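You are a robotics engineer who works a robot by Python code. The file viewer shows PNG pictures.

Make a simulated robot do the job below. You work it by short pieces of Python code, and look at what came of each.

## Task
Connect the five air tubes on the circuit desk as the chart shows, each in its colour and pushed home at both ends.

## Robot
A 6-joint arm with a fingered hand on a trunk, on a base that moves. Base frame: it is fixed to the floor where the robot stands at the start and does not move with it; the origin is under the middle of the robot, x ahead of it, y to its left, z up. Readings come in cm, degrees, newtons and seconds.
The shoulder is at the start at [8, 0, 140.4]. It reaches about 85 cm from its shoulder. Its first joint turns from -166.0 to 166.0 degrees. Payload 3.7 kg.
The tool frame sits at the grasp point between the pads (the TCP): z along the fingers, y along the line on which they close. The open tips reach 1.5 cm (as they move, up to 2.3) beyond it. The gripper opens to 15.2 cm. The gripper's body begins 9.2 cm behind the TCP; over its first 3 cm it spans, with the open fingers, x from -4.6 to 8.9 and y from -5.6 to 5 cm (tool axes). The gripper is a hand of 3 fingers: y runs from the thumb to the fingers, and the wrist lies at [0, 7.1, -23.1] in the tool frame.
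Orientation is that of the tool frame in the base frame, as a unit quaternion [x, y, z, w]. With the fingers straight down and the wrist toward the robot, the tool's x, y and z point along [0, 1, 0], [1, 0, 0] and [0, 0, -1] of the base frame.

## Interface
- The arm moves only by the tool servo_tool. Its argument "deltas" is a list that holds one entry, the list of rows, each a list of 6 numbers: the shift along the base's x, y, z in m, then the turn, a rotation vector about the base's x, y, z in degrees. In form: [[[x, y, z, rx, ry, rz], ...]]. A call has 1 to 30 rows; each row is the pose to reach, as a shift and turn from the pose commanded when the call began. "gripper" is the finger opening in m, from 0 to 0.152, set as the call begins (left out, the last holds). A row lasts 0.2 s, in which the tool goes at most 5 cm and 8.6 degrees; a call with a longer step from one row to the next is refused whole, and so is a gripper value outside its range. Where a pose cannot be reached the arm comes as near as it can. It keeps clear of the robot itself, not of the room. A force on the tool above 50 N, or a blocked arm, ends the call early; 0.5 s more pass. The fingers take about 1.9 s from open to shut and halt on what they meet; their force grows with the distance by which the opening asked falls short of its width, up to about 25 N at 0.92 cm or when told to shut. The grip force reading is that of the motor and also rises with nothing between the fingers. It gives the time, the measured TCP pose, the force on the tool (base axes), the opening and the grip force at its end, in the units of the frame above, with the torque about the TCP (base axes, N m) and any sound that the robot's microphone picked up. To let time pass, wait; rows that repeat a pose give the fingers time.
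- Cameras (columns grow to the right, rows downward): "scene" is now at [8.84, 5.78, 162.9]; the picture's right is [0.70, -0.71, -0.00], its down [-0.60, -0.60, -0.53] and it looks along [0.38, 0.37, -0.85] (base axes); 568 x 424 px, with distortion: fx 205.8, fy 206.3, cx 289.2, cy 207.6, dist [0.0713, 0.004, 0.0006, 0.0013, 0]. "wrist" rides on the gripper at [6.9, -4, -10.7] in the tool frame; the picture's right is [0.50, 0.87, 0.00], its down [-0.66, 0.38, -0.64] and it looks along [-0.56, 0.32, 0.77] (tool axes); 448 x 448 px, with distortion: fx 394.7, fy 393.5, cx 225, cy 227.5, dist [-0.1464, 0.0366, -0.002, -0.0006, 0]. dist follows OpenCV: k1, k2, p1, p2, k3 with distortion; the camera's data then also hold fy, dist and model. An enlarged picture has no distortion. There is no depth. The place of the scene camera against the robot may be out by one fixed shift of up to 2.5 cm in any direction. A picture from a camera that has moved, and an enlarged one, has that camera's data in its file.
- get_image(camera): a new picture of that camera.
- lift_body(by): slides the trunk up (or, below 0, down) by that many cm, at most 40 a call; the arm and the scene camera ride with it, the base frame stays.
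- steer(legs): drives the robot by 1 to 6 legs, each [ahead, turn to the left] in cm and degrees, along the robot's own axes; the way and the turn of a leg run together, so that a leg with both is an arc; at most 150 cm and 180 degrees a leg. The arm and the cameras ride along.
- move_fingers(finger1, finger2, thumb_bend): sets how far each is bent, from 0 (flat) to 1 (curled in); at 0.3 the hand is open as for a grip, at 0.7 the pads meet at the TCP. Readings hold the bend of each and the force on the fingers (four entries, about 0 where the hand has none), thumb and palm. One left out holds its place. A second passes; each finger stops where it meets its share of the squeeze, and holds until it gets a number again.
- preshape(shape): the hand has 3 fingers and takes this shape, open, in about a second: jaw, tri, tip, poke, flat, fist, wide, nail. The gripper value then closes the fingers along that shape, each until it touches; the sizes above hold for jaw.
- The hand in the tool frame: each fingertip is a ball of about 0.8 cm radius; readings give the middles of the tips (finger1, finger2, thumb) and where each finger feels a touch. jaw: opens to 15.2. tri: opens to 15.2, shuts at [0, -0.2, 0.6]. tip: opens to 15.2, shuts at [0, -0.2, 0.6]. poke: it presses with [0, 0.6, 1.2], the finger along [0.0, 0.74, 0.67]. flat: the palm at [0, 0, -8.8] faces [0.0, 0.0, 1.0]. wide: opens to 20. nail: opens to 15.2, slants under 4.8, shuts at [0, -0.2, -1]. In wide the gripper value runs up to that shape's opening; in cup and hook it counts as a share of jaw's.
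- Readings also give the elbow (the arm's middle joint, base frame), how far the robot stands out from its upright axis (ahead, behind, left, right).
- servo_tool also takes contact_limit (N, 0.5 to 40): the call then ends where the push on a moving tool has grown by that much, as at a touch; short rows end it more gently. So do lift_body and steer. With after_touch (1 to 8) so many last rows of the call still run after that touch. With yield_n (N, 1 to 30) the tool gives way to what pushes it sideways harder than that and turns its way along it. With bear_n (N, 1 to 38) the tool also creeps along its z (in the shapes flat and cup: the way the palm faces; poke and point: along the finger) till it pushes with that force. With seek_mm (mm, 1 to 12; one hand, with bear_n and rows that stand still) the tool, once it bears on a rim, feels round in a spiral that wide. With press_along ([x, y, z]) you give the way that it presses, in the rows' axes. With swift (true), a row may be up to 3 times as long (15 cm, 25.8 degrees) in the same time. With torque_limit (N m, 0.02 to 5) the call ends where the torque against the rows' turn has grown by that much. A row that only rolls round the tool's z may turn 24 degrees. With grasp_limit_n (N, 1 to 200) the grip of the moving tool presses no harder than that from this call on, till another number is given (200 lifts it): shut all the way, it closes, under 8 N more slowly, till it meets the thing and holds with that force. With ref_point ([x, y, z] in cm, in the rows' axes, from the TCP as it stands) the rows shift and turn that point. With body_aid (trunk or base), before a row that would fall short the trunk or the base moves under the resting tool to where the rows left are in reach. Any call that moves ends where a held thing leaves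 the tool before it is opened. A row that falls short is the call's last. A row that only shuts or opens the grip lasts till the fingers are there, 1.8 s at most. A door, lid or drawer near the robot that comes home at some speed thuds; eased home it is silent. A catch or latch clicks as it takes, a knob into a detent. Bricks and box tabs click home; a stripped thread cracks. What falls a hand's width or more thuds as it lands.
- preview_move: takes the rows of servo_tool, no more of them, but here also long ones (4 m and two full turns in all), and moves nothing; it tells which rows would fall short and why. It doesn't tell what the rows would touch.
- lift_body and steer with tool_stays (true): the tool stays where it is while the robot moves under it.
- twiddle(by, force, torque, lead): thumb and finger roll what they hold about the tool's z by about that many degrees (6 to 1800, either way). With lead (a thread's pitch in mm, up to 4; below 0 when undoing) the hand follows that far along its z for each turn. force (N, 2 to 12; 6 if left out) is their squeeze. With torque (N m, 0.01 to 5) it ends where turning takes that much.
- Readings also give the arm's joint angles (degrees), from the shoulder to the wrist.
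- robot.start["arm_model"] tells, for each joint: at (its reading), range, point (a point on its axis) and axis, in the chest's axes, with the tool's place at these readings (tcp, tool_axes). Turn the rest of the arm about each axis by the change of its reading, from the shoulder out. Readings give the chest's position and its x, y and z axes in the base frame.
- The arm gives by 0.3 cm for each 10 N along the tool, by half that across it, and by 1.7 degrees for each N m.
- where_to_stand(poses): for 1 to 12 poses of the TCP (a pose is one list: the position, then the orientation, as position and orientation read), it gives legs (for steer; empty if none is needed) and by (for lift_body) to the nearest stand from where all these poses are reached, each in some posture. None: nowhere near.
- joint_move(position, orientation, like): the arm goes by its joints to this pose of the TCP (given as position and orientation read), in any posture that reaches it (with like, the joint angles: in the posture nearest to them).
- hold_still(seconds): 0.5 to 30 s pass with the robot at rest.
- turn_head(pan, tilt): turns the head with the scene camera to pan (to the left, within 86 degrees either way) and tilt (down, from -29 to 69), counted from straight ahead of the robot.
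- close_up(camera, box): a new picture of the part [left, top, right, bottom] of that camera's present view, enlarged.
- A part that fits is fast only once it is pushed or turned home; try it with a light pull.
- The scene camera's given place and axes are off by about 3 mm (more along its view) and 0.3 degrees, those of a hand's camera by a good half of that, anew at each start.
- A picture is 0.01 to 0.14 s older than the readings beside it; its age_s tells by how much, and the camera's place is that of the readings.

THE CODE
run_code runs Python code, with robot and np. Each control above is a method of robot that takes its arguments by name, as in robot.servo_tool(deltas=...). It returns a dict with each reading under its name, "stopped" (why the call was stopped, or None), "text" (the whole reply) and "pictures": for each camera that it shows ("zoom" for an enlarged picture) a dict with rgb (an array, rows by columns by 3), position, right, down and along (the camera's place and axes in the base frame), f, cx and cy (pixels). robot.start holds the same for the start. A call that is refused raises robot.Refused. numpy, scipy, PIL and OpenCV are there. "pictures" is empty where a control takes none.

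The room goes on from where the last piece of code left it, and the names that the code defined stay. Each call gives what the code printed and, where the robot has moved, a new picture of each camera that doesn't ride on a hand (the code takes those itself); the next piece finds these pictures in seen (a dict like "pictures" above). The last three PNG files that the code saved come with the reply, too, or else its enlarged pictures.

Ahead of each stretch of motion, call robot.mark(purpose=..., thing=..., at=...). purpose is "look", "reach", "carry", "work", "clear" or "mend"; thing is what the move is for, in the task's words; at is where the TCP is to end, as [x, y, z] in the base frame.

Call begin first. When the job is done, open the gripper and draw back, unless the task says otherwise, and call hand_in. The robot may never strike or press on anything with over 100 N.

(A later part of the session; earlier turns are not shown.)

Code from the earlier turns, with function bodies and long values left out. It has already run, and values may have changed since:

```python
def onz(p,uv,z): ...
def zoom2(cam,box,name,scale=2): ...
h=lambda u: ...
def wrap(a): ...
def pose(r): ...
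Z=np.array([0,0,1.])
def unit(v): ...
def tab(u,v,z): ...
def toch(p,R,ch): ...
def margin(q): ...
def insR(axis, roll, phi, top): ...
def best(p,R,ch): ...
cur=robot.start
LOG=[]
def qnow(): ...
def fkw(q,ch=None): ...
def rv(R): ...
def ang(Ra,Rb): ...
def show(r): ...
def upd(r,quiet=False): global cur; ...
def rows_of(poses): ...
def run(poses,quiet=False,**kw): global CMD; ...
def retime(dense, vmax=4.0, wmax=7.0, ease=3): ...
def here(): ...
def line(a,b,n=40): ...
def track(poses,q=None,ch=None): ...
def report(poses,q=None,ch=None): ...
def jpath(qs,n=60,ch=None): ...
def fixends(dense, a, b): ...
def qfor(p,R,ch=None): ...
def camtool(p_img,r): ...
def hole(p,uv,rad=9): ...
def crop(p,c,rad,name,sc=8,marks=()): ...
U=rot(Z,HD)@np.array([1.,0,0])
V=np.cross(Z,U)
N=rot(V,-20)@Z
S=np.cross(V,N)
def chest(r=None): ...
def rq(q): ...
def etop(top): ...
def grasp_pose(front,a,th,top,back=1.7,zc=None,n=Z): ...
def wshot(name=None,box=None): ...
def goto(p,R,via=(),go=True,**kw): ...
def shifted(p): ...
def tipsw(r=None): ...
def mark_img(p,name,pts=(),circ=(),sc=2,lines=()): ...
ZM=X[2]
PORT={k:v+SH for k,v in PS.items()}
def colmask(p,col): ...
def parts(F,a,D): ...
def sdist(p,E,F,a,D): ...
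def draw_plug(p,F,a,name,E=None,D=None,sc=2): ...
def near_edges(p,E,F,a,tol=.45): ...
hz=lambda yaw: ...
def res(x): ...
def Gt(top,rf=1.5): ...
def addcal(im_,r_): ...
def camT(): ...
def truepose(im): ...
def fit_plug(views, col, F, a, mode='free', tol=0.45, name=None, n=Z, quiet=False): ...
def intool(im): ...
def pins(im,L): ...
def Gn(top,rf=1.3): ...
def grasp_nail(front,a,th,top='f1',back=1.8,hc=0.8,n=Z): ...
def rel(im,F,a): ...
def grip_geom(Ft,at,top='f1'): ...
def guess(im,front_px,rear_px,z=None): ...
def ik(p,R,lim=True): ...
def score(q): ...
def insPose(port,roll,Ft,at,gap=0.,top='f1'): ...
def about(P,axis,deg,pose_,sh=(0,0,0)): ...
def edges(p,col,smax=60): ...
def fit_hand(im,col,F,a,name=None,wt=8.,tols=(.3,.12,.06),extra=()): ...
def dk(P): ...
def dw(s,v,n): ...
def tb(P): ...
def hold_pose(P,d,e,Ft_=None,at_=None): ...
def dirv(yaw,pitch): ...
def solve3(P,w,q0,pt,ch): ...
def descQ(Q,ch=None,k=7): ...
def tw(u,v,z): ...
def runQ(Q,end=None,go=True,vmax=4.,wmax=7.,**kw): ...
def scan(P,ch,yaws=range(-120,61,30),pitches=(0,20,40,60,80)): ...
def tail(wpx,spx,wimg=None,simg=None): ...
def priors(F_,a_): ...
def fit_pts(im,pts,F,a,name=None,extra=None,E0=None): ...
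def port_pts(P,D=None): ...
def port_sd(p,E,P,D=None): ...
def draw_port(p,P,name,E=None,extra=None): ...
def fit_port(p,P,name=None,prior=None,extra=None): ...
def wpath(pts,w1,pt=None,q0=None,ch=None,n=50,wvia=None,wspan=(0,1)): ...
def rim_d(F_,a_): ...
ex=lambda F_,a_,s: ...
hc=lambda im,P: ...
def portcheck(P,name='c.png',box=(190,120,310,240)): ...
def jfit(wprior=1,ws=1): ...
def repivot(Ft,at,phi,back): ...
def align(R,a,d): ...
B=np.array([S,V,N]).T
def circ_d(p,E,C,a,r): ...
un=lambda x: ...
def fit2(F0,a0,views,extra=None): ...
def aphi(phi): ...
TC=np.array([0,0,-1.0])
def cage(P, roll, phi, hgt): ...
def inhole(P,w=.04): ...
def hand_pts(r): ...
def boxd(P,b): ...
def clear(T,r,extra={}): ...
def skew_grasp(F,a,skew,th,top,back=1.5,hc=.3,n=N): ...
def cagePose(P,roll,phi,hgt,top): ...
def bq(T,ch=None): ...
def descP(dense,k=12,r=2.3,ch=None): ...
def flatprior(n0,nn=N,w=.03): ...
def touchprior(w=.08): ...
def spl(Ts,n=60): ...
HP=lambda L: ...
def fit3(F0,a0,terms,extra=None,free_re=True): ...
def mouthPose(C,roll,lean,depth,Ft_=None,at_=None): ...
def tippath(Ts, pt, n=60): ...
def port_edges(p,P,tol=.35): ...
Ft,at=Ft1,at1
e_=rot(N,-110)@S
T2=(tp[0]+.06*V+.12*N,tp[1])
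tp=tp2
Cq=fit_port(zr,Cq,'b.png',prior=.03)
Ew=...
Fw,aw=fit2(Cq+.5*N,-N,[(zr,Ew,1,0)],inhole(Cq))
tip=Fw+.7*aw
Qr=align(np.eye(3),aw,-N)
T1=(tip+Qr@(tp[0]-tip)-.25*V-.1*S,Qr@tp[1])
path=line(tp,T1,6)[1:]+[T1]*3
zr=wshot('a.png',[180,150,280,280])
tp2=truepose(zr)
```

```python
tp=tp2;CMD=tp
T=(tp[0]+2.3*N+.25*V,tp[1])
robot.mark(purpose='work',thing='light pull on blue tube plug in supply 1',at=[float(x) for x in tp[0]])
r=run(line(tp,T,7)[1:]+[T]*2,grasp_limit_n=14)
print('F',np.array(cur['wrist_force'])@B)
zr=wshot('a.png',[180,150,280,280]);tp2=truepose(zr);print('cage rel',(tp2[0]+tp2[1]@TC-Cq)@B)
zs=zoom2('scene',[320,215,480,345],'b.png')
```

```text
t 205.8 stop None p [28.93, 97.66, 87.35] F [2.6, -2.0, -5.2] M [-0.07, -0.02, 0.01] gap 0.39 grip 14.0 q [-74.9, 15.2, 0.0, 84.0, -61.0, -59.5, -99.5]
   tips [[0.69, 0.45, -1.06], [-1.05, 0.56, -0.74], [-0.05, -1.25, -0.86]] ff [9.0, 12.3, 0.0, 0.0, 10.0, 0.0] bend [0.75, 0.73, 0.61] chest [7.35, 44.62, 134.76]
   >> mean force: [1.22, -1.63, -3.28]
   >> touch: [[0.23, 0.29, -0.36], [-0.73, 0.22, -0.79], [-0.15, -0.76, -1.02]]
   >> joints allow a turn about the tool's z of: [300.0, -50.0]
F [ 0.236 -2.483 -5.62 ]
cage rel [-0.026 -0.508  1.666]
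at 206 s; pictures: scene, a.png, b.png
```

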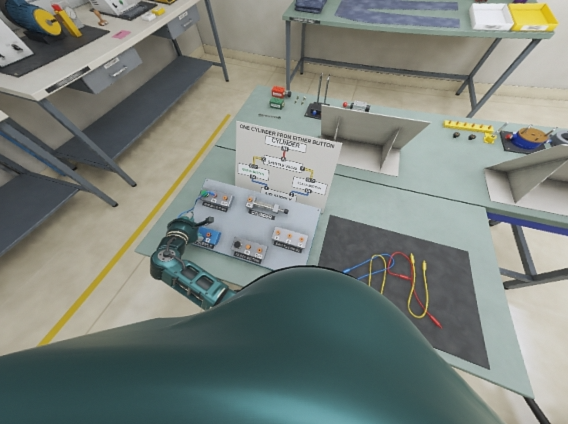

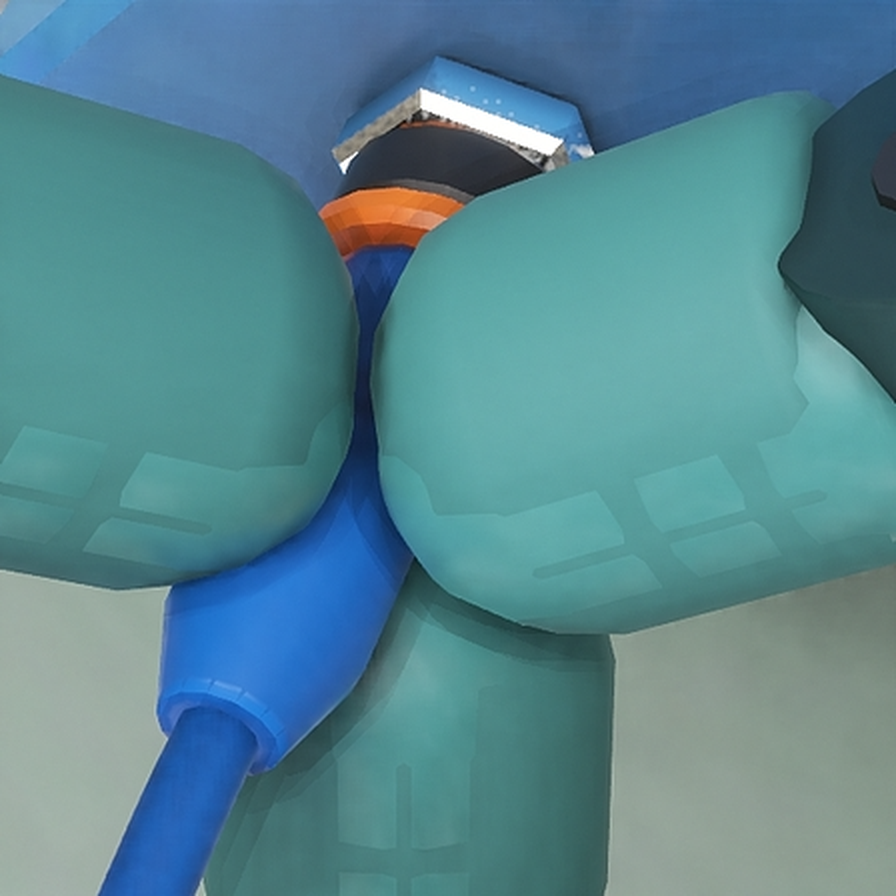

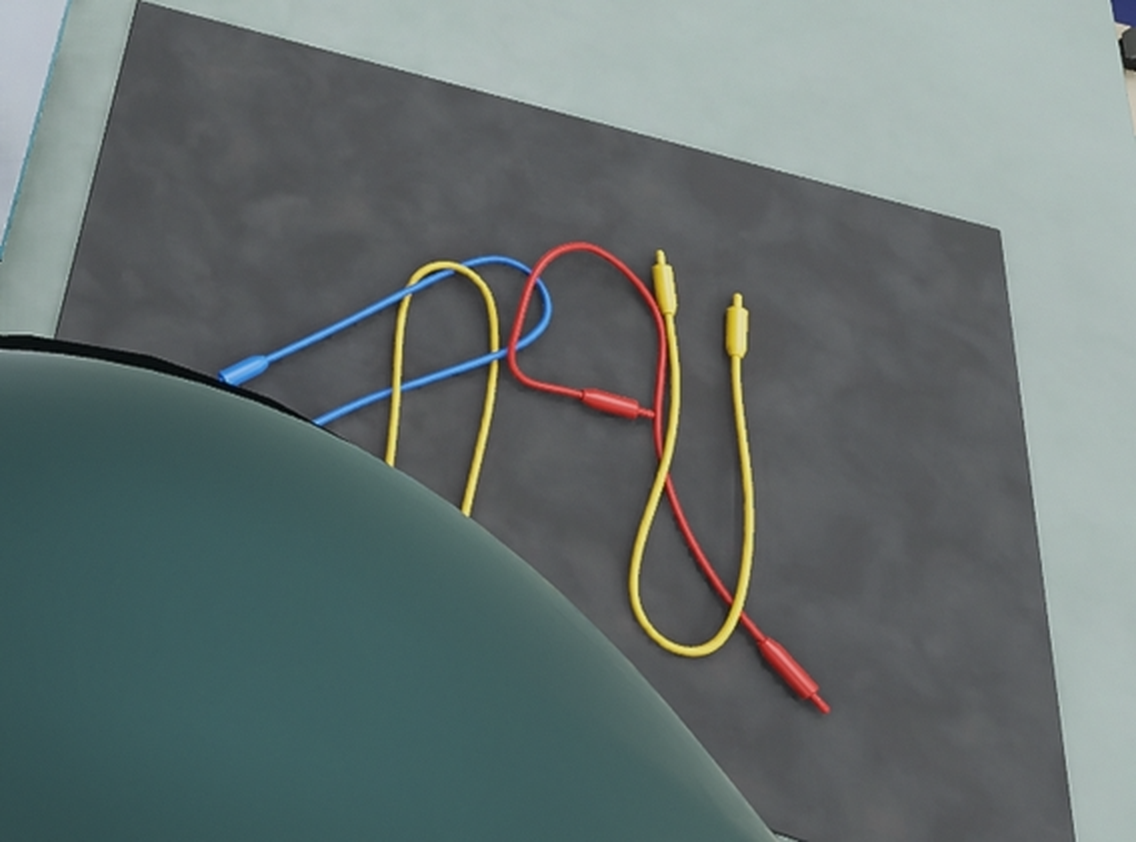

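```python
DONE=['gIN','s1']
for i,L in enumerate(LOG):
    if L['finger_gap']<4.5 and L['time']<112:
        p,R=pose(L);T=np.array([p+R@np.array(t) for t in L['fingertips']])
        print(i,L['time'],L['shape'],'gap',L['finger_gap'],'grip',L['grasp_force'],'tilt %.0f'%np.degrees(np.arccos(-R[2,2])),'tipz',np.round(T[:,2]-ZM,2),'tips',L['fingertips'],'ff',L['finger forces'][:2],L['finger forces'][4],'Fz',L['wrist_force'][2],'touch',L.get('touch'))
print(ZM)
```

```text
22.16 19.64] tips [[2.14, 1.2, 0.61], [-2.11, 1.18, 0.54], [-0.03, -2.33, 0.55]] ff [0.0, 0.1] 0.0 Fz -0.3 touch None
2 14.0 jaw gap 3.29 grip 0.1 tilt 45 tipz [19.52 22.16 19.64] tips [[2.14, 1.2, 0.61], [-2.11, 1.18, 0.54], [-0.03, -2.33, 0.55]] ff [0.1, 0.0] 0.0 Fz 0.6 touch None
3 18.5 jaw gap 3.29 grip 0.1 tilt 52 tipz [20.26 17.4  17.43] tips [[2.14, 1.2, 0.61], [-2.11, 1.18, 0.54], [-0.03, -2.33, 0.55]] ff [0.0, 0.0] 0.0 Fz 0.2 touch None
4 20.5 jaw gap 3.29 grip 0.1 tilt 52 tipz [7.93 5.07 5.1 ] tips [[2.14, 1.2, 0.61], [-2.11, 1.18, 0.54], [-0.03, -2.33, 0.55]] ff [0.1, 0.1] 0.0 Fz 0.2 touch None
5 21.8 jaw gap 2.37 grip 0.1 tilt 50 tipz [4.08 1.93 1.86] tips [[1.63, 1.0, 0.59], [-1.65, 1.06, 0.6], [0.01, -2.0, 0.58]] ff [0.1, 0.0] 0.0 Fz 0.5 touch None
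6 23.1 jaw gap 2.37 grip 0.0 tilt 50 tipz [3.53 1.37 1.32] tips [[1.63, 1.0, 0.59], [-1.65, 1.06, 0.6], [0.01, -2.0, 0.58]] ff [0.0, 0.1] 0.6 Fz 0.3 touch [None, None, [-0.48, -2.16, 1.63]]
7 24.6 jaw gap 0.46 grip 6.0 tilt 50 tipz [2.25 1.23 1.27] tips [[0.53, 0.31, 0.42], [-0.92, 0.58, 0.67], [-0.01, -1.04, 0.58]] ff [0.0, 5.8] 7.3 Fz 1.8 touch [None, [-0.8, 0.15, 0.77], [-0.33, -0.56, 0.73]]
8 26.2 jaw gap 0.31 grip 14.4 tilt 50 tipz [3.86 3.16 3.05] tips [[0.53, 0.31, 0.42], [-0.68, 0.44, 0.33], [-0.01, -0.67, 0.54]] ff [0.0, 0.0] 0.1 Fz -0.9 touch None
9 27.5 jaw gap 0.31 grip 13.6 tilt 50 tipz [8.29 7.59 7.48] tips [[0.53, 0.31, 0.42], [-0.68, 0.44, 0.33], [-0.01, -0.67, 0.54]] ff [0.0, 0.0] 0.0 Fz 0.8 touch None
11 32.8 nail gap 2.47 grip 0.0 tilt 50 tipz [9.34 6.88 6.97] tips [[1.82, 1.05, -0.98], [-1.85, 0.98, -0.98], [0.01, -2.01, -0.99]] ff [0.1, 0.0] 0.1 Fz -0.9 touch None
12 34.3 nail gap 2.47 grip 0.1 tilt 40 tipz [11.68  9.61  9.7 ] tips [[1.82, 1.05, -0.98], [-1.85, 0.98, -0.98], [0.01, -2.01, -0.99]] ff [0.0, 0.0] 0.0 Fz -0.4 touch None
13 35.7 nail gap 2.47 grip 0.0 tilt 40 tipz [4.94 2.87 2.96] tips [[1.82, 1.05, -0.98], [-1.85, 0.98, -0.98], [0.01, -2.01, -0.99]] ff [0.0, 0.0] 0.0 Fz -0.4 touch None
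14 37.5 nail gap 2.39 grip 0.1 tilt 40 tipz [3.71 1.63 1.71] tips [[1.82, 1.05, -0.98], [-1.85, 0.98, -0.98], [0.01, -2.01, -0.99]] ff [0.0, 0.0] 0.7 Fz 1.0 touch [None, None, [0.19, -4.25, -0.71]]
15 39.3 nail gap 2.44 grip 0.1 tilt 40 tipz [3.54 1.45 1.56] tips [[1.82, 1.05, -0.98], [-1.85, 0.98, -0.98], [0.01, -2.01, -0.99]] ff [0.0, 0.1] 1.5 Fz 2.5 touch [None, None, [0.25, -4.24, -0.85]]
16 41.3 nail gap 0.74 grip 5.0 tilt 40 tipz [2.24 1.54 1.48] tips [[0.12, 0.17, -1.24], [-1.24, 0.69, -1.1], [0.05, -1.41, -0.98]] ff [2.2, 7.8] 5.2 Fz 6.5 touch [[-0.31, -0.15, -0.7], [-0.94, -0.01, -0.47], [-0.5, -0.9, -0.26]]
17 43.0 nail gap 0.61 grip 3.7 tilt 40 tipz [5.2  4.45 4.45] tips [[0.12, 0.17, -1.24], [-1.17, 0.65, -0.99], [0.05, -1.41, -0.98]] ff [1.9, 3.6] 3.6 Fz 0.2 touch [[-0.31, -0.09, -0.75], [-0.87, 0.03, -0.32], [-0.46, -0.91, -0.32]]
18 44.1 nail gap 0.0 grip 3.1 tilt 40 tipz [5.56 4.65 4.64] tips [[0.49, 0.3, -1.11], [-0.87, 0.53, -0.81], [-0.03, -1.07, -0.86]] ff [0.1, 0.0] 0.1 Fz 0.0 touch None
19 45.5 nail gap 1.88 grip 0.1 tilt 40 tipz [5.52 3.69 3.63] tips [[1.65, 0.95, -1.0], [-1.57, 0.92, -0.97], [0.08, -1.8, -0.85]] ff [0.0, 0.0] 0.1 Fz -0.2 touch None
20 47.6 nail gap 1.99 grip 0.0 tilt 37 tipz [3.45 1.74 1.93] tips [[1.65, 0.95, -1.0], [-1.57, 0.92, -0.97], [0.0, -1.57, -1.13]] ff [0.0, 0.0] 5.5 Fz 5.0 touch [None, None, [-0.6, -1.16, -0.33]]
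21 49.3 nail gap 2.07 grip 0.0 tilt 37 tipz [3.74 2.03 1.73] tips [[1.65, 0.95, -1.0], [-1.57, 0.92, -0.97], [-0.01, -1.97, -0.68]] ff [0.0, 0.1] 6.3 Fz 6.4 touch [None, None, [-0.52, -1.64, 0.01]]
22 51.1 nail gap 1.96 grip 0.1 tilt 37 tipz [4.62 2.92 2.88] tips [[1.65, 0.95, -1.0], [-1.57, 0.92, -0.97], [-0.03, -1.88, -0.98]] ff [0.0, 0.0] 0.0 Fz -0.1 touch None
23 56.7 nail gap 1.96 grip 0.1 tilt 37 tipz [4.4  2.7  2.65] tips [[1.65, 0.95, -1.0], [-1.57, 0.92, -0.97], [-0.03, -1.88, -0.98]] ff [0.0, 0.0] 0.0 Fz 0.2 touch None
24 58.5 nail gap 1.99 grip 0.0 tilt 37 tipz [3.39 1.67 1.66] tips [[1.65, 0.95, -1.0], [-1.57, 0.92, -0.97], [-0.03, -1.88, -0.98]] ff [0.0, 0.1] 0.2 Fz 0.2 touch None
25 60.3 nail gap 0.2 grip 3.7 tilt 37 tipz [2.62 1.94 1.82] tips [[0.65, 0.42, -1.1], [-0.87, 0.51, -1.21], [-0.04, -0.72, -0.97]] ff [0.1, 0.0] 0.0 Fz 0.9 touch None
26 61.7 nail gap 1.77 grip 0.1 tilt 37 tipz [3.09 1.5  1.55] tips [[1.48, 0.83, -0.99], [-1.57, 0.81, -1.0], [-0.02, -1.71, -1.0]] ff [0.0, 0.0] 0.0 Fz -0.9 touch None
27 64.0 nail gap 1.75 grip 0.1 tilt 37 tipz [2.87 1.37 1.32] tips [[1.48, 0.83, -0.99], [-1.39, 0.77, -1.01], [-0.02, -1.71, -1.0]] ff [0.0, 1.6] 0.1 Fz 1.7 touch [None, [-3.82, 1.68, -0.83], None]
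28 64.9 nail gap 1.75 grip 0.0 tilt 33 tipz [2.54 1.21 1.16] tips [[1.48, 0.83, -0.99], [-1.39, 0.77, -1.01], [-0.02, -1.71, -1.0]] ff [0.1, 4.6] 0.1 Fz 3.7 touch [None, [-3.81, 1.62, -0.8], None]
29 66.6 nail gap 0.64 grip 5.2 tilt 33 tipz [2.36 1.33 1.36] tips [[0.57, 0.29, -1.26], [-1.29, 0.69, -0.93], [0.05, -1.19, -0.84]] ff [1.2, 9.8] 6.0 Fz 5.6 touch [[-0.12, 0.09, -0.46], [-0.94, 0.02, -0.26], [-0.46, -0.73, -0.24]]
30 67.9 nail gap 0.5 grip 13.5 tilt 32 tipz [2.34 1.35 1.37] tips [[0.43, 0.26, -1.31], [-1.29, 0.69, -0.93], [0.05, -1.19, -0.84]] ff [7.2, 17.3] 14.7 Fz 3.9 touch [[-0.25, -0.06, -0.62], [-0.98, 0.05, -0.18], [-0.39, -0.74, -0.22]]
31 69.6 nail gap 0.58 grip 10.1 tilt 33 tipz [3.45 2.72 2.79] tips [[0.59, 0.3, -1.13], [-1.07, 0.59, -1.08], [-0.03, -1.08, -1.12]] ff [3.2, 10.0] 10.1 Fz -0.5 touch [[0.01, 0.13, -0.56], [-0.92, 0.06, -0.59], [-0.42, -0.72, -0.8]]
32 72.3 nail gap 0.57 grip 9.7 tilt 33 tipz [19.35 18.69 18.76] tips [[0.54, 0.34, -1.06], [-1.07, 0.59, -1.08], [-0.03, -1.08, -1.12]] ff [3.2, 9.7] 10.0 Fz -1.1 touch [[0.02, 0.02, -0.61], [-0.91, 0.09, -0.81], [-0.42, -0.78, -0.81]]
33 74.3 nail gap 0.58 grip 9.7 tilt 33 tipz [29.93 29.27 29.34] tips [[0.54, 0.34, -1.06], [-1.07, 0.59, -1.08], [-0.03, -1.08, -1.12]] ff [2.8, 9.3] 9.8 Fz -0.1 touch [[0.17, -0.02, -0.7], [-0.92, 0.06, -0.88], [-0.4, -0.7, -0.84]]
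34 78.1 nail gap 0.6 grip 9.9 tilt 40 tipz [41.6  40.49 40.87] tips [[0.55, 0.28, -1.3], [-1.07, 0.59, -1.08], [-0.03, -1.08, -1.12]] ff [0.0, 9.8] 11.6 Fz 0.0 touch [None, [-0.98, 0.14, -0.7], [-0.34, -0.47, -0.72]]
35 84.9 nail gap 0.59 grip 9.9 tilt 34 tipz [43.7  42.59 43.37] tips [[0.55, 0.28, -1.3], [-1.07, 0.59, -1.08], [-0.03, -1.08, -1.12]] ff [0.1, 10.0] 12.2 Fz -0.6 touch [None, [-0.9, 0.03, -0.63], [-0.27, -0.63, -0.62]]
36 87.3 nail gap 0.59 grip 9.2 tilt 34 tipz [43.7  42.59 43.37] tips [[0.55, 0.28, -1.3], [-1.07, 0.59, -1.08], [-0.03, -1.08, -1.12]] ff [0.1, 10.2] 12.2 Fz -0.1 touch [None, [-0.89, 0.13, -0.73], [-0.26, -0.61, -0.64]]
37 89.4 nail gap 0.51 grip 9.6 tilt 32 tipz [43.54 42.5  43.4 ] tips [[0.48, 0.26, -1.14], [-1.11, 0.64, -0.93], [-0.01, -0.99, -1.13]] ff [0.1, 10.1] 12.7 Fz -0.4 touch [None, [-0.87, 0.07, -0.66], [-0.31, -0.6, -0.57]]
38 94.7 nail gap 0.52 grip 9.7 tilt 19 tipz [45.71 45.43 46.07] tips [[0.48, 0.26, -1.14], [-1.09, 0.59, -1.07], [-0.01, -0.99, -1.13]] ff [0.1, 9.9] 12.5 Fz -0.5 touch [None, [-0.88, 0.06, -0.61], [-0.3, -0.57, -0.55]]
39 103.1 nail gap 0.51 grip 10.3 tilt 19 tipz [45.66 45.3  46.03] tips [[0.48, 0.26, -1.14], [-1.12, 0.64, -1.0], [-0.01, -0.99, -1.13]] ff [0.1, 9.6] 12.6 Fz -0.2 touch [None, [-0.96, 0.11, -0.6], [-0.3, -0.62, -0.61]]
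40 104.7 nail gap 0.51 grip 10.1 tilt 19 tipz [45.66 45.3  45.99] tips [[0.48, 0.26, -1.14], [-1.12, 0.64, -1.0], [-0.07, -1.08, -1.06]] ff [0.1, 9.9] 12.8 Fz -0.3 touch [None, [-0.86, 0.08, -0.68], [-0.24, -0.57, -0.6]]
41 108.4 nail gap 0.51 grip 9.5 tilt 22 tipz [43.27 42.88 43.66] tips [[0.48, 0.26, -1.14], [-1.12, 0.64, -1.0], [-0.07, -1.08, -1.06]] ff [0.0, 10.0] 12.7 Fz -0.3 touch [None, [-0.97, 0.1, -0.59], [-0.28, -0.59, -0.59]]
42 111.3 nail gap 0.53 grip 9.8 tilt 28 tipz [41.14 40.96 41.7 ] tips [[0.48, 0.26, -1.14], [-1.12, 0.64, -1.0], [-0.01, -1.04, -1.06]] ff [0.1, 9.9] 12.6 Fz -0.5 touch [None, [-0.89, 0.09, -0.63], [-0.27, -0.65, -0.59]]
80.09322189762389
at 206 s; pictures: none, as the robot has not moved
```

```python
q=shifted(zs)
PL={}
for nm,fp,rp in (('y2a',(661,266),(670,314)),('y2b',(738,309),(737,358)),('ra',(813,694),(764,641)),('rb',(637,409),(584,395)),('b1a',(224,380),(266,361))):
    F_,a_=guess(q,fp,rp);PL[nm]=(F_,a_);print(nm,np.round(tb(F_),1),'yaw %.0f'%np.degrees(np.arctan2(a_@V,a_@U)))
ch0=chest()
Fm,am=np.array([.25,.2,.55]),aphi(48)
def rolls(port,ch,rs=(0,-45,-90,-135,180,135,90,45)):
    o=[]
    for ro in rs:
        b=bq(mouthPose(PORT[port]+.12*N,ro,8,.4,Fm,am),ch);c=bq(cagePose(PORT[port]+.12*N,ro,15,2,'f1'),ch)
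        if b and c and min(b[0],c[0])>3: o.append(f'{ro}:{b[1]}>{c[1][5]}')
    return ' '.join(o)
for tz in (122,128,135,142):
    ch=(np.r_[ch0[0][:2],tz],ch0[1]);print('TRUNK',tz)
    print('  ',[(nm,bq(grasp_nail(*PL[nm],29,'f1',1.9,.55),ch)) for nm in ('y2a','y2b','ra','b1a')])
    for port in ('X','gOUT'): print('  ',port,rolls(port,ch))
```

```text
y2a [ 21.  -36.1  80.6] yaw 11
y2b [ 19.7 -40.3  80.6] yaw -2
ra [  0.4 -43.5  80.6] yaw -128
rb [ 12.2 -34.9  80.6] yaw -88
b1a [  6.9 -13.   80.6] yaw 130
TRUNK 122
   [('y2a', None), ('y2b', None), ('ra', (25, (57, 18, 106, 4, -90, 126))), ('b1a', None)]
   X -45:(4, 18, 121, 75, -108, 151)>147
   gOUT 0:(-32, 68, 32, 54, -105, 113)>119 -45:(-27, 37, 91, 53, -83, 152)>152 -90:(-37, 17, 116, 11, -53, -167)>-166 -135:(-59, 15, 110, -66, -63, -97)>-120
TRUNK 128
   [('y2a', (3, (53, 49, 36, 22, -112, -7))), ('y2b', (6, (57, 50, 34, 25, -107, 1))), ('ra', (37, (57, 15, 97, 4, -78, 125))), ('b1a', None)]
   X -45:(4, 12, 114, 71, -105, 139)>135 -135:(-34, -29, 133, -62, -33, -87)>-125 180:(-64, -10, 119, -88, -102, -60)>-91
   gOUT -45:(-27, 33, 85, 54, -77, 144)>148 -135:(-59, 11, 101, -72, -59, -84)>-110 180:(-68, 34, 64, -86, -105, -47)>-69
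TRUNK 135
   [('y2a', None), ('y2b', None), ('ra', (48, (57, 13, 84, 5, -63, 124))), ('b1a', (0, (22, 18, 77, -29, -115, -107)))]
   X -45:(4, 8, 104, 68, -99, 124)>124 -90:(8, -16, 117, 71, -58, 131)>165 -135:(-34, -29, 118, -87, -29, -58)>-111 180:(-64, -10, 104, -85, -101, -44)>-75
   gOUT -45:(-27, 30, 75, 57, -70, 132)>143 -135:(-59, 10, 88, -82, -55, -67)>-98 180:(-68, 37, 43, -81, -103, -29)>-56
TRUNK 142
   [('y2a', None), ('y2b', None), ('ra', (37, (57, 15, 66, 6, -47, 122))), ('b1a', (15, (22, 21, 56, -26, -100, -99)))]
   X -45:(4, 6, 90, 67, -94, 111)>112 -90:(8, -15, 102, 81, -54, 114)>157 -135:(-34, -26, 100, -112, -31, -30)>-96 180:(-64, -8, 87, -82, -99, -28)>-61
   gOUT -45:(-27, 30, 59, 63, -62, 118)>136 -90:(-37, 9, 82, 42, -14, 159)>-150 -135:(-59, 12, 70, -93, -54, -47)>-84
at 206 s; pictures: none, as the robot has not moved
```

```python
F_,a_=PL['y2b']
for tz in (126,128,130):
    ch=(np.r_[ch0[0][:2],tz],ch0[1])
    print(tz,[bq(grasp_nail(F_+dz*Z-db*a_,a_,th,'f1',1.9,.55),ch) for dz,db,th in ((0,0,26),(0,0,30),(1.2,0,28),(4,1.5,33),(6,3,38))])
print(rq(qnow()))
```

```text
126 [(3, (56, 51, 37, 24, -112, 5)), (2, (57, 48, 43, 27, -113, 4)), None, None, None]
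128 [(0, (56, 53, 28, 23, -106, 2)), (7, (57, 49, 36, 26, -108, 1)), (4, (57, 50, 38, 25, -111, 3)), None, None]
130 [None, (-4, (57, 53, 24, 25, -100, -3)), (0, (57, 52, 28, 24, -104, 0)), None, None]
(-75, 15, 84, -61, -60, -100)
at 206 s; pictures: none, as the robot has not moved
```

```python
TOP='th'
def aphi(phi,top=None): return np.sin(np.radians(phi))*etop(top or TOP)+np.cos(np.radians(phi))*np.array([0,0,1.])
def hold_pose(P,d,e,Ft_=None,at_=None,top=None):
    Ft_=Ft if Ft_ is None else Ft_;at_=at if at_ is None else at_
    d=unit(d);e=unit(e-np.dot(e,d)*d);lat=unit(np.cross(at_,etop(top or TOP)));up=np.cross(lat,at_)
    R=np.array([d,np.cross(d,e),e]).T@np.array([at_,lat,up]);return np.array(P)-R@Ft_,R
def nomplug(top,phi=48):
    a=aphi(phi,top);return -.65*etop(top)+np.array([0,0,-.6])+1.7*a,a
def rolls(port,ch,top,rs=(0,-30,-60,-90,-120,-150,180,150,120,90,60,30)):
    global TOP
    old=TOP;TOP=top;o=[];Fm,am=nomplug(top)
    for ro in rs:
        T=mouthPose(PORT[port]+.2*N,ro,8,.4,Fm,am);b=bq(T,ch);c=bq(cagePose(PORT[port]+.2*N,ro,15,2,top),ch)
        if b and c and min(b[0],c[0])>3 and abs(b[1][5]-c[1][5])<100:
            cl=[x for x in clear(T,1.1) if x[2]!=port][0]
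            o.append(f'\n      {ro}:{b[1]}>{c[1][3:]} {cl if cl[0]<.5 else ""}')
    TOP=old;return ' '.join(o)
for tz in (122,128,135,142):
    ch=(np.r_[ch0[0][:2],tz],ch0[1]);print('TRUNK',tz)
    print('  ',[bq(grasp_nail(F_+dz*Z-db*a_,a_,th,'th',1.9,.55),ch) for dz,db,th in ((0,0,26),(6,0,28),(20,0,28),(36,0,40))])
    print('  X',rolls('X',ch,'th'))
```

```text
TRUNK 122
   [(45, (61, 26, 83, 54, -70, 123)), (40, (62, 29, 91, 54, -75, 131)), (22, (62, 42, 101, 51, -90, 150)), (8, (65, 57, 104, 59, -90, 164))]
  X 
TRUNK 128
   [(43, (61, 25, 71, 59, -63, 112)), (46, (62, 26, 83, 57, -69, 121)), (30, (62, 35, 99, 52, -84, 142)), (14, (65, 48, 106, 59, -87, 158))]
  X 
TRUNK 135
   [(23, (61, 28, 51, 68, -55, 94)), (41, (62, 25, 69, 62, -61, 107)), (38, (62, 29, 92, 53, -77, 133)), (23, (65, 39, 105, 60, -82, 149))]
  X 
      0:(-23, 15, 110, -9, -106, -158)>(-24, -86, -151)  
      -30:(-17, 10, 115, -7, -107, -134)>(-34, -95, -124)  
      -60:(-13, 3, 122, -5, -106, -107)>(-38, -107, -97) (0.1, 'thk', 'A') 
      120:(-48, 4, 114, -16, -104, 105)>(15, -108, 95)  
      90:(-44, 10, 109, -15, -105, 131)>(11, -95, 122)  
      60:(-38, 15, 106, -13, -105, 155)>(2, -86, 150) 
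TRUNK 142
   [None, (19, (62, 29, 47, 73, -54, 87)), (46, (62, 26, 83, 57, -69, 121)), (33, (65, 31, 102, 62, -76, 139))]
  X 
      0:(-23, 11, 99, -9, -92, -156)>(-26, -71, -145)  
      -30:(-17, 6, 104, -7, -92, -132)>(-34, -82, -115)  
      -60:(-13, -1, 110, -5, -90, -106)>(-37, -94, -87) (0.1, 'thk', 'A') 
      -90:(-13, -9, 115, -5, -87, -75)>(-33, -106, -60) (-0.04, 'thl', 'A') 
      150:(-49, -7, 107, -15, -88, 80)>(12, -105, 64)  
      120:(-48, 1, 101, -15, -90, 109)>(15, -93, 91)  
      90:(-44, 8, 97, -14, -90, 135)>(11, -80, 119)  
      60:(-38, 12, 95, -13, -91, 158)>(2, -70, 149)
at 206 s; pictures: none, as the robot has not moved
```

```python
def flow(dense,vmax=4.2,wmax=7.8,ease=3): return retime(dense,vmax,wmax,ease)
def lowest(T,r=2.0): return min((T[0]+T[1]@c)[2]-ra for _,c,ra in hand_pts(r))
def descT(dense,k=10,r=2.0):
    Q=track(dense)
    for i in np.linspace(0,len(dense)-1,k).astype(int):
        T=dense[i];P=T[0]+T[1]@TC
        print(rq(Q[i]) if not np.isnan(Q[i][0]) else None,'tab',np.round(tb(P),1),'tilt %.0f'%np.degrees(np.arccos(-T[1][2,2])),'low z %.1f'%lowest(T,r),clear(T,r)[0])
TH=grasp_nail(F_+5.5*Z-1.0*a_,a_,27,'th',1.9,.55)
c0=here();c1=(c0[0]-.55*N,c0[1])
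up=(c1[0]+7*N+1.5*e_,c0[1]);qa=qfor(*up);qb=qfor(*TH)
Q=wpath([tw(3,25,102),tw(8,0,103),tw(14,-28,96),TH[0]+TH[1]@TC],qb[3:],pt=TC,q0=qa,n=80,wspan=(0,.9))
dense=line(c1,up,15)+fixends([fkw(q_) for q_ in Q],up,TH)[1:]
descT(dense,14)
path=[c1,c1]+flow(dense);report(path)
```

```text
(-76, 15, 86, -61, -60, -100) tab [ 2.2 45.3 89.4] tilt 34 low z 87.1 (0.16, 'tht', 's1')
(-78, 14, 94, -59, -65, -106) tab [ 0.7 44.6 92.6] tilt 34 low z 90.3 (2.52, 'f1t', 's1')
(-80, 14, 102, -58, -71, -112) tab [-0.7 43.9 95.8] tilt 34 low z 93.5 (5.93, 'f1t', 's1')
(-72, 0, 124, -50, -70, -98) tab [ 0.7 36.8 99. ] tilt 45 low z 95.8 (10.36, 'f1m', 'bbut')
(-60, -13, 138, -40, -69, -79) tab [  2.1  29.5 101.3] tilt 58 low z 97.1 (10.92, 'f1k', 'bbut')
(-45, -24, 145, -27, -69, -56) tab [  3.6  21.9 102.2] tilt 70 low z 96.1 (10.63, 'thm', 'X')
(-28, -33, 148, -14, -68, -31) tab [  5.2  13.9 102.7] tilt 80 low z 95.2 (9.43, 'thm', 'A')
(-9, -38, 150, 3, -67, 0) tab [  7.1   4.5 103. ] tilt 85 low z 95.9 (9.3, 'thm', 'Y')
(8, -36, 149, 17, -66, 27) tab [  8.8  -3.7 102.8] tilt 81 low z 96.8 (9.49, 'thm', 'Y')
(26, -28, 144, 31, -65, 52) tab [ 10.5 -12.2 101.3] tilt 70 low z 97.5 (11.87, 'thm', 'shu')
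(42, -17, 135, 44, -64, 75) tab [ 12.3 -20.6  98.9] tilt 57 low z 94.6 (18.38, 'thm', 'shu')
(53, -5, 121, 54, -63, 94) tab [ 14.  -27.9  96. ] tilt 45 low z 92.7 (24.21, 'f2m', 'shu')
(60, 8, 100, 61, -63, 108) tab [ 15.6 -34.1  92.4] tilt 36 low z 90.0 (28.75, 'f2m', 'shu')
(62, 24, 70, 61, -63, 108) tab [ 17.4 -40.2  87. ] tilt 27 low z 85.6 (34.62, 'f2m', 'shu')
55 rows; qmin [ -79.  -38.   70.  -61.  -71. -109.] qmax [ 62.  24. 150.  61. -60. 108.] end [ 62.  24.  70.  61. -63. 108.] maxstep 11.1
at 206 s; pictures: none, as the robot has not moved
```

```python
Q=wpath([tw(8,27,101.5),tw(17,2,101.5),tw(18,-25,95.5),TH[0]+TH[1]@TC],qb[3:],pt=TC,q0=qa,n=80,wspan=(0,.9),wvia=np.array([2,-88,0.]))
dense=line(c1,up,15)+fixends([fkw(q_) for q_ in Q],up,TH)[1:]
descT(dense,12)
path=[c1,c1]+flow(dense);Qr=report(path)
assert Qr[:,2].max()<143 and Qr[:,4].min()>-112
robot.mark(purpose='clear',thing='blue tube plug in supply 1',at=[float(x) for x in up[0]])
r=run(path[:30],gripper=.03)
wmid=wshot('b.png')
if not r['stopped']:
    robot.mark(purpose='reach',thing='plug of a yellow tube',at=[float(x) for x in TH[0]])
    r=run(path[30:],gripper=.017)
w=wshot('a.png')
```

```text
(-76, 15, 86, -61, -60, -100) tab [ 2.2 45.3 89.4] tilt 34 low z 87.1 (0.16, 'tht', 's1')
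(-78, 14, 95, -59, -66, -107) tab [ 0.5 44.5 93.1] tilt 34 low z 90.7 (2.99, 'f1t', 's1')
(-77, 11, 107, -56, -72, -108) tab [ 0.3 42.1 96.7] tilt 36 low z 94.1 (7.05, 'f1t', 's1')
(-63, 0, 128, -44, -78, -87) tab [  4.8  33.8 100.4] tilt 49 low z 96.8 (10.11, 'f1k', 'bbut')
(-47, -8, 137, -31, -83, -62) tab [  8.5  25.8 101.5] tilt 63 low z 97.1 (10.33, 'thk', 'cyl')
(-27, -14, 140, -14, -87, -29) tab [ 12.9  15.8 101.5] tilt 74 low z 95.6 (6.16, 'thm', 'A')
(-9, -15, 141, 3, -88, 2) tab [ 16.1   6.6 101.5] tilt 77 low z 95.0 (5.23, 'thm', 'Y')
(10, -14, 139, 21, -85, 36) tab [ 17.6  -3.9 101.1] tilt 72 low z 96.1 (7.15, 'thm', 'Y')
(28, -9, 133, 37, -79, 63) tab [ 18.  -13.7  99. ] tilt 59 low z 95.5 (12.26, 'thm', 'shu')
(45, -1, 118, 51, -70, 90) tab [ 18.  -24.1  95.8] tilt 44 low z 92.6 (21.76, 'f2m', 'shu')
(56, 9, 100, 60, -63, 106) tab [ 17.8 -32.1  92.3] tilt 36 low z 89.9 (27.03, 'f2m', 'shu')
(62, 24, 70, 61, -63, 108) tab [ 17.4 -40.2  87. ] tilt 27 low z 85.6 (34.62, 'f2m', 'shu')
54 rows; qmin [ -79.  -15.   70.  -61.  -88. -109.] qmax [ 62.  24. 141.  61. -60. 108.] end [ 62.  24.  70.  61. -63. 108.] maxstep 9.3
t 212.3 stop None p [52.14, 59.4, 99.94] F [-0.5, 0.3, 0.2] M [0.01, 0.01, 0.02] gap 2.98 grip 0.0 q [-1.3, -15.8, 0.0, 137.1, 11.2, -83.1, 9.5]
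   tips [[1.94, 1.23, -1.0], [-2.09, 1.27, -0.98], [-0.01, -2.38, -0.97]] ff [0.0, 0.0, 0.0, 0.0, 0.0, 0.1] bend [0.68, 0.68, 0.54] chest [7.16, 44.54, 134.82]
   >> joints allow a turn about the tool's z of: [80.0, -140.0]
t 217.5 stop None p [61.17, 16.53, 84.81] F [0.0, 0.1, 0.0] M [-0.01, -0.03, -0.02] gap 1.62 grip 0.1 q [61.5, 25.0, 0.0, 66.2, 61.7, -59.9, 105.4]
   tips [[1.37, 0.8, -1.04], [-1.46, 0.86, -1.1], [0.05, -1.67, -0.97]] ff [0.0, 0.1, 0.0, 0.0, 0.0, 0.0] bend [0.72, 0.72, 0.58] chest [7.17, 44.5, 134.82]
   >> joints allow a turn about the tool's z of: [40.0, -90.0]
at 218 s; pictures: scene, b.png, a.png
```

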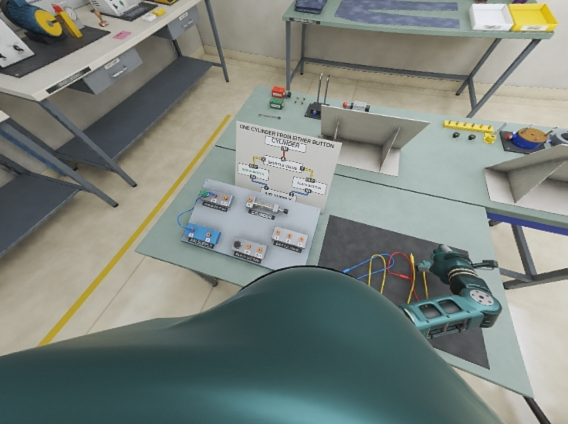

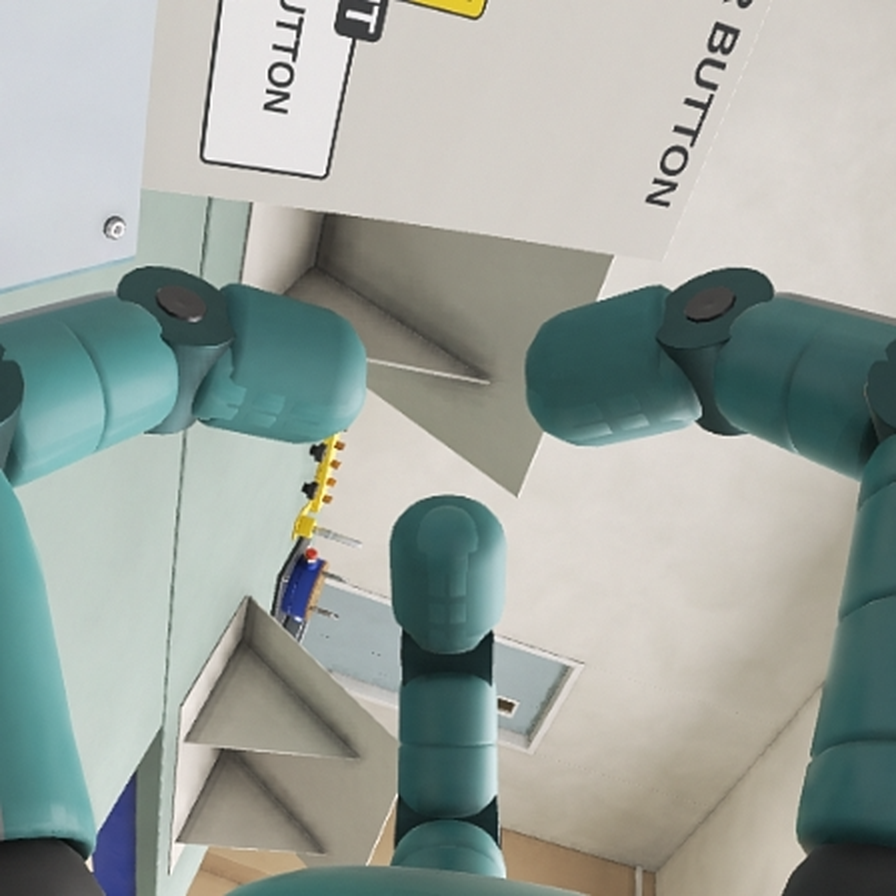

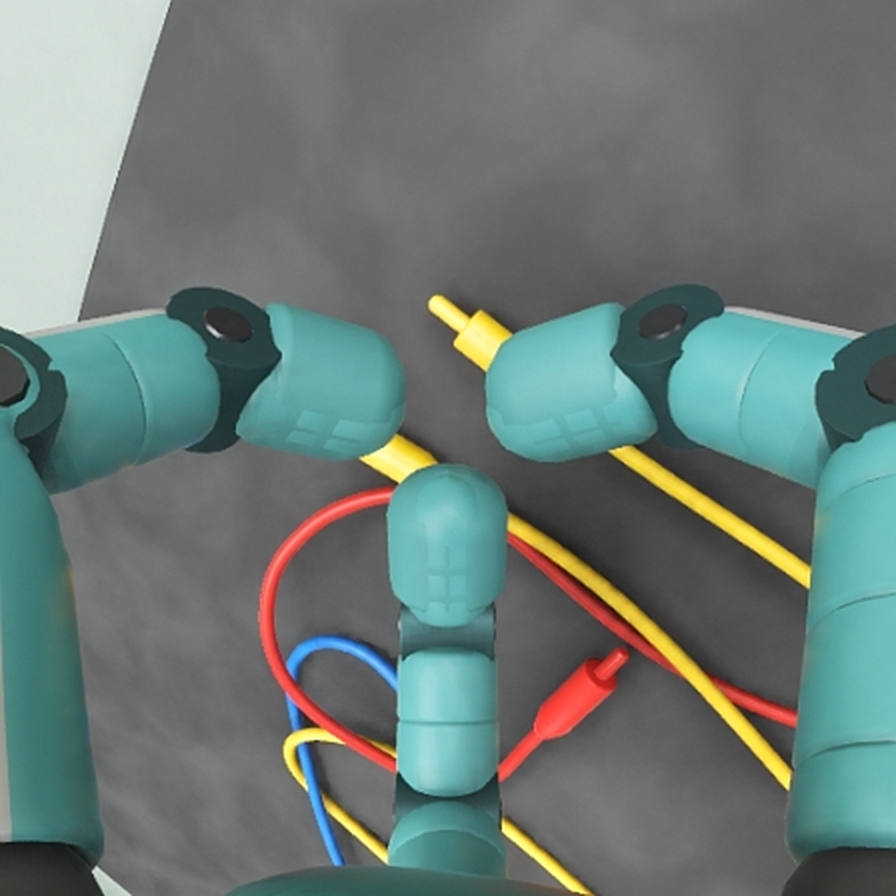

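```python
zf=wshot('a.png',[190,125,290,225]);tp=truepose(zf);CMD=tp
Fg,ag=guess(w,(469,331),(620,452));print(tb(Fg),ag)
Fq,aq=fit_plug([zf],'y',Fg,ag,'flat',.45,'b.png');print(tb(Fq),np.degrees(np.arctan2(aq@V,aq@U)))
Fq1,aq1=fit_plug([zf],'y',Fq,aq,'level',.2,None);print(tb(Fq1))
M=np.array([aq,np.cross(Z,aq),Z])
for px in ((400,460),(512,523),(560,555),(620,608),(680,665)): print(np.round(M@(onz(w,h(px),ZM+.45)-Fq),2))
print('own',[np.round(M@(onz(w,h(px),ZM+.3)-Fq),2) for px in ((620,452),(700,505),(805,575))])
print('red',[np.round(M@(onz(w,h(px),ZM+.25)-Fq),2) for px in ((385,495),(515,542),(600,610))])
```

```text
[ 19.586 -40.054  80.643] [0.987 0.158 0.   ]
fit flat [62.345 17.43  80.643] [0.987 0.16  0.   ] n 370 med 0.46
[ 19.668 -40.097  80.643] -2.4237272776804075
fit level [62.331 17.365 80.775] [0.987 0.16  0.   ] n 370 med 0.52
[ 19.641 -40.157  80.775]
[-0.48  4.   -0.1 ]
[-3.58  3.36 -0.1 ]
[-4.96  3.21 -0.1 ]
[-6.91  3.31 -0.1 ]
[-8.99  3.51 -0.1 ]
own [array([-4.35,  0.17, -0.25]), array([-6.46, -0.06, -0.25]), array([-9.25, -0.36, -0.25])]
red [array([-0.66,  5.31, -0.3 ]), array([-3.96,  3.88, -0.3 ]), array([-6.67,  3.87, -0.3 ])]
at 218 s; pictures: a.png, b.png
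```

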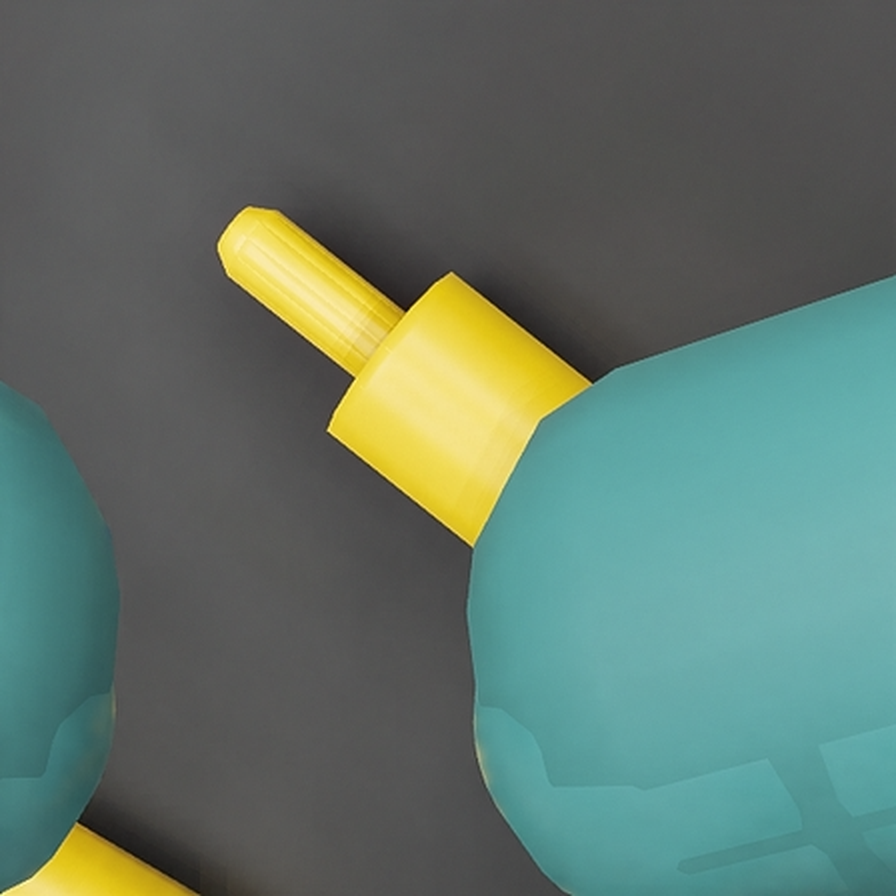

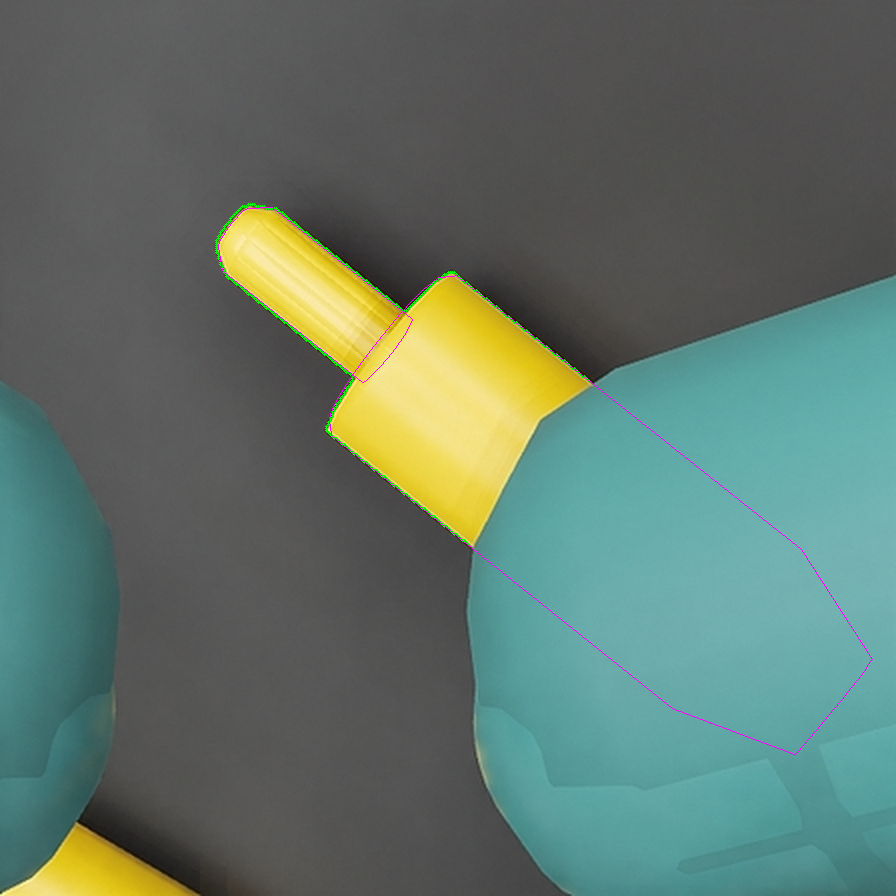

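```python
def pickT(F,a,th,top,back=1.9,hc=.5,rho=0,skew=0,n=Z):
    T=skew_grasp(F,a,skew,th,top,back,hc,n)
    return about(F-back*a+hc*n,a,rho,T) if rho else T
def tipsrel(F,a,tp_,n=Z):
    M=np.array([a,np.cross(n,a),n]);return [np.round(M@(tp_[0]+tp_[1]@np.array(x)-F),2).tolist() for x in cur['fingertips']]
Fq=Fq+(Fq1-Fq)*.35
TG=pickT(Fq,aq,25,'th',1.9,.45,4);print(bq(TG),tipsrel(Fq,aq,TG))
T=(TG[0]+1.0*Z,TG[1])
robot.mark(purpose='reach',thing='plug of a yellow tube',at=[float(x) for x in TG[0]])
r=run(retime(line(here(),T),1.5,5,2))
zf=wshot('a.png',[140,120,320,300]);tp=truepose(zf)
Fq2,aq2=fit_plug([zf],'y',Fq,aq,'flat',.3,'b.png');print(tb(Fq2),tipsrel(Fq2,aq2,tp))
Fq3,aq3=fit_plug([zf],'y',Fq2,aq2,'level',.2);print(tb(Fq3),tipsrel(Fq3,aq3,tp))
```

```text
(20, (61, 30, 48, 68, -56, 97)) [[-2.05, -1.36, 0.33], [-2.13, 1.46, 0.55], [0.22, -0.12, 1.4]]
t 218.8 stop None p [61.43, 17.45, 81.59] F [-0.3, -0.4, -0.3] M [-0.02, 0.02, -0.03] gap 1.62 grip 0.1 q [61.0, 28.8, 0.0, 53.3, 65.0, -57.7, 101.1]
   tips [[1.37, 0.8, -1.04], [-1.46, 0.86, -1.1], [0.05, -1.67, -0.97]] ff [0.0, 0.1, 0.0, 0.1, 0.0, 0.0] bend [0.72, 0.72, 0.58] chest [7.16, 44.53, 134.82]
   >> joints allow a turn about the tool's z of: [40.0, -40.0]
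fit flat [62.177 17.364 80.689] [0.987 0.159 0.   ] n 338 med 0.25
[ 19.489 -40.127  80.689] [[-1.97, -1.25, 1.32], [-2.05, 1.57, 1.53], [0.3, 0.01, 2.37]]
fit level [62.177 17.364 80.688] [0.987 0.159 0.   ] n 338 med 0.25
[ 19.49  -40.126  80.688] [[-1.97, -1.25, 1.32], [-2.05, 1.57, 1.53], [0.3, 0.0, 2.37]]
at 219 s; pictures: scene, a.png, b.png
```

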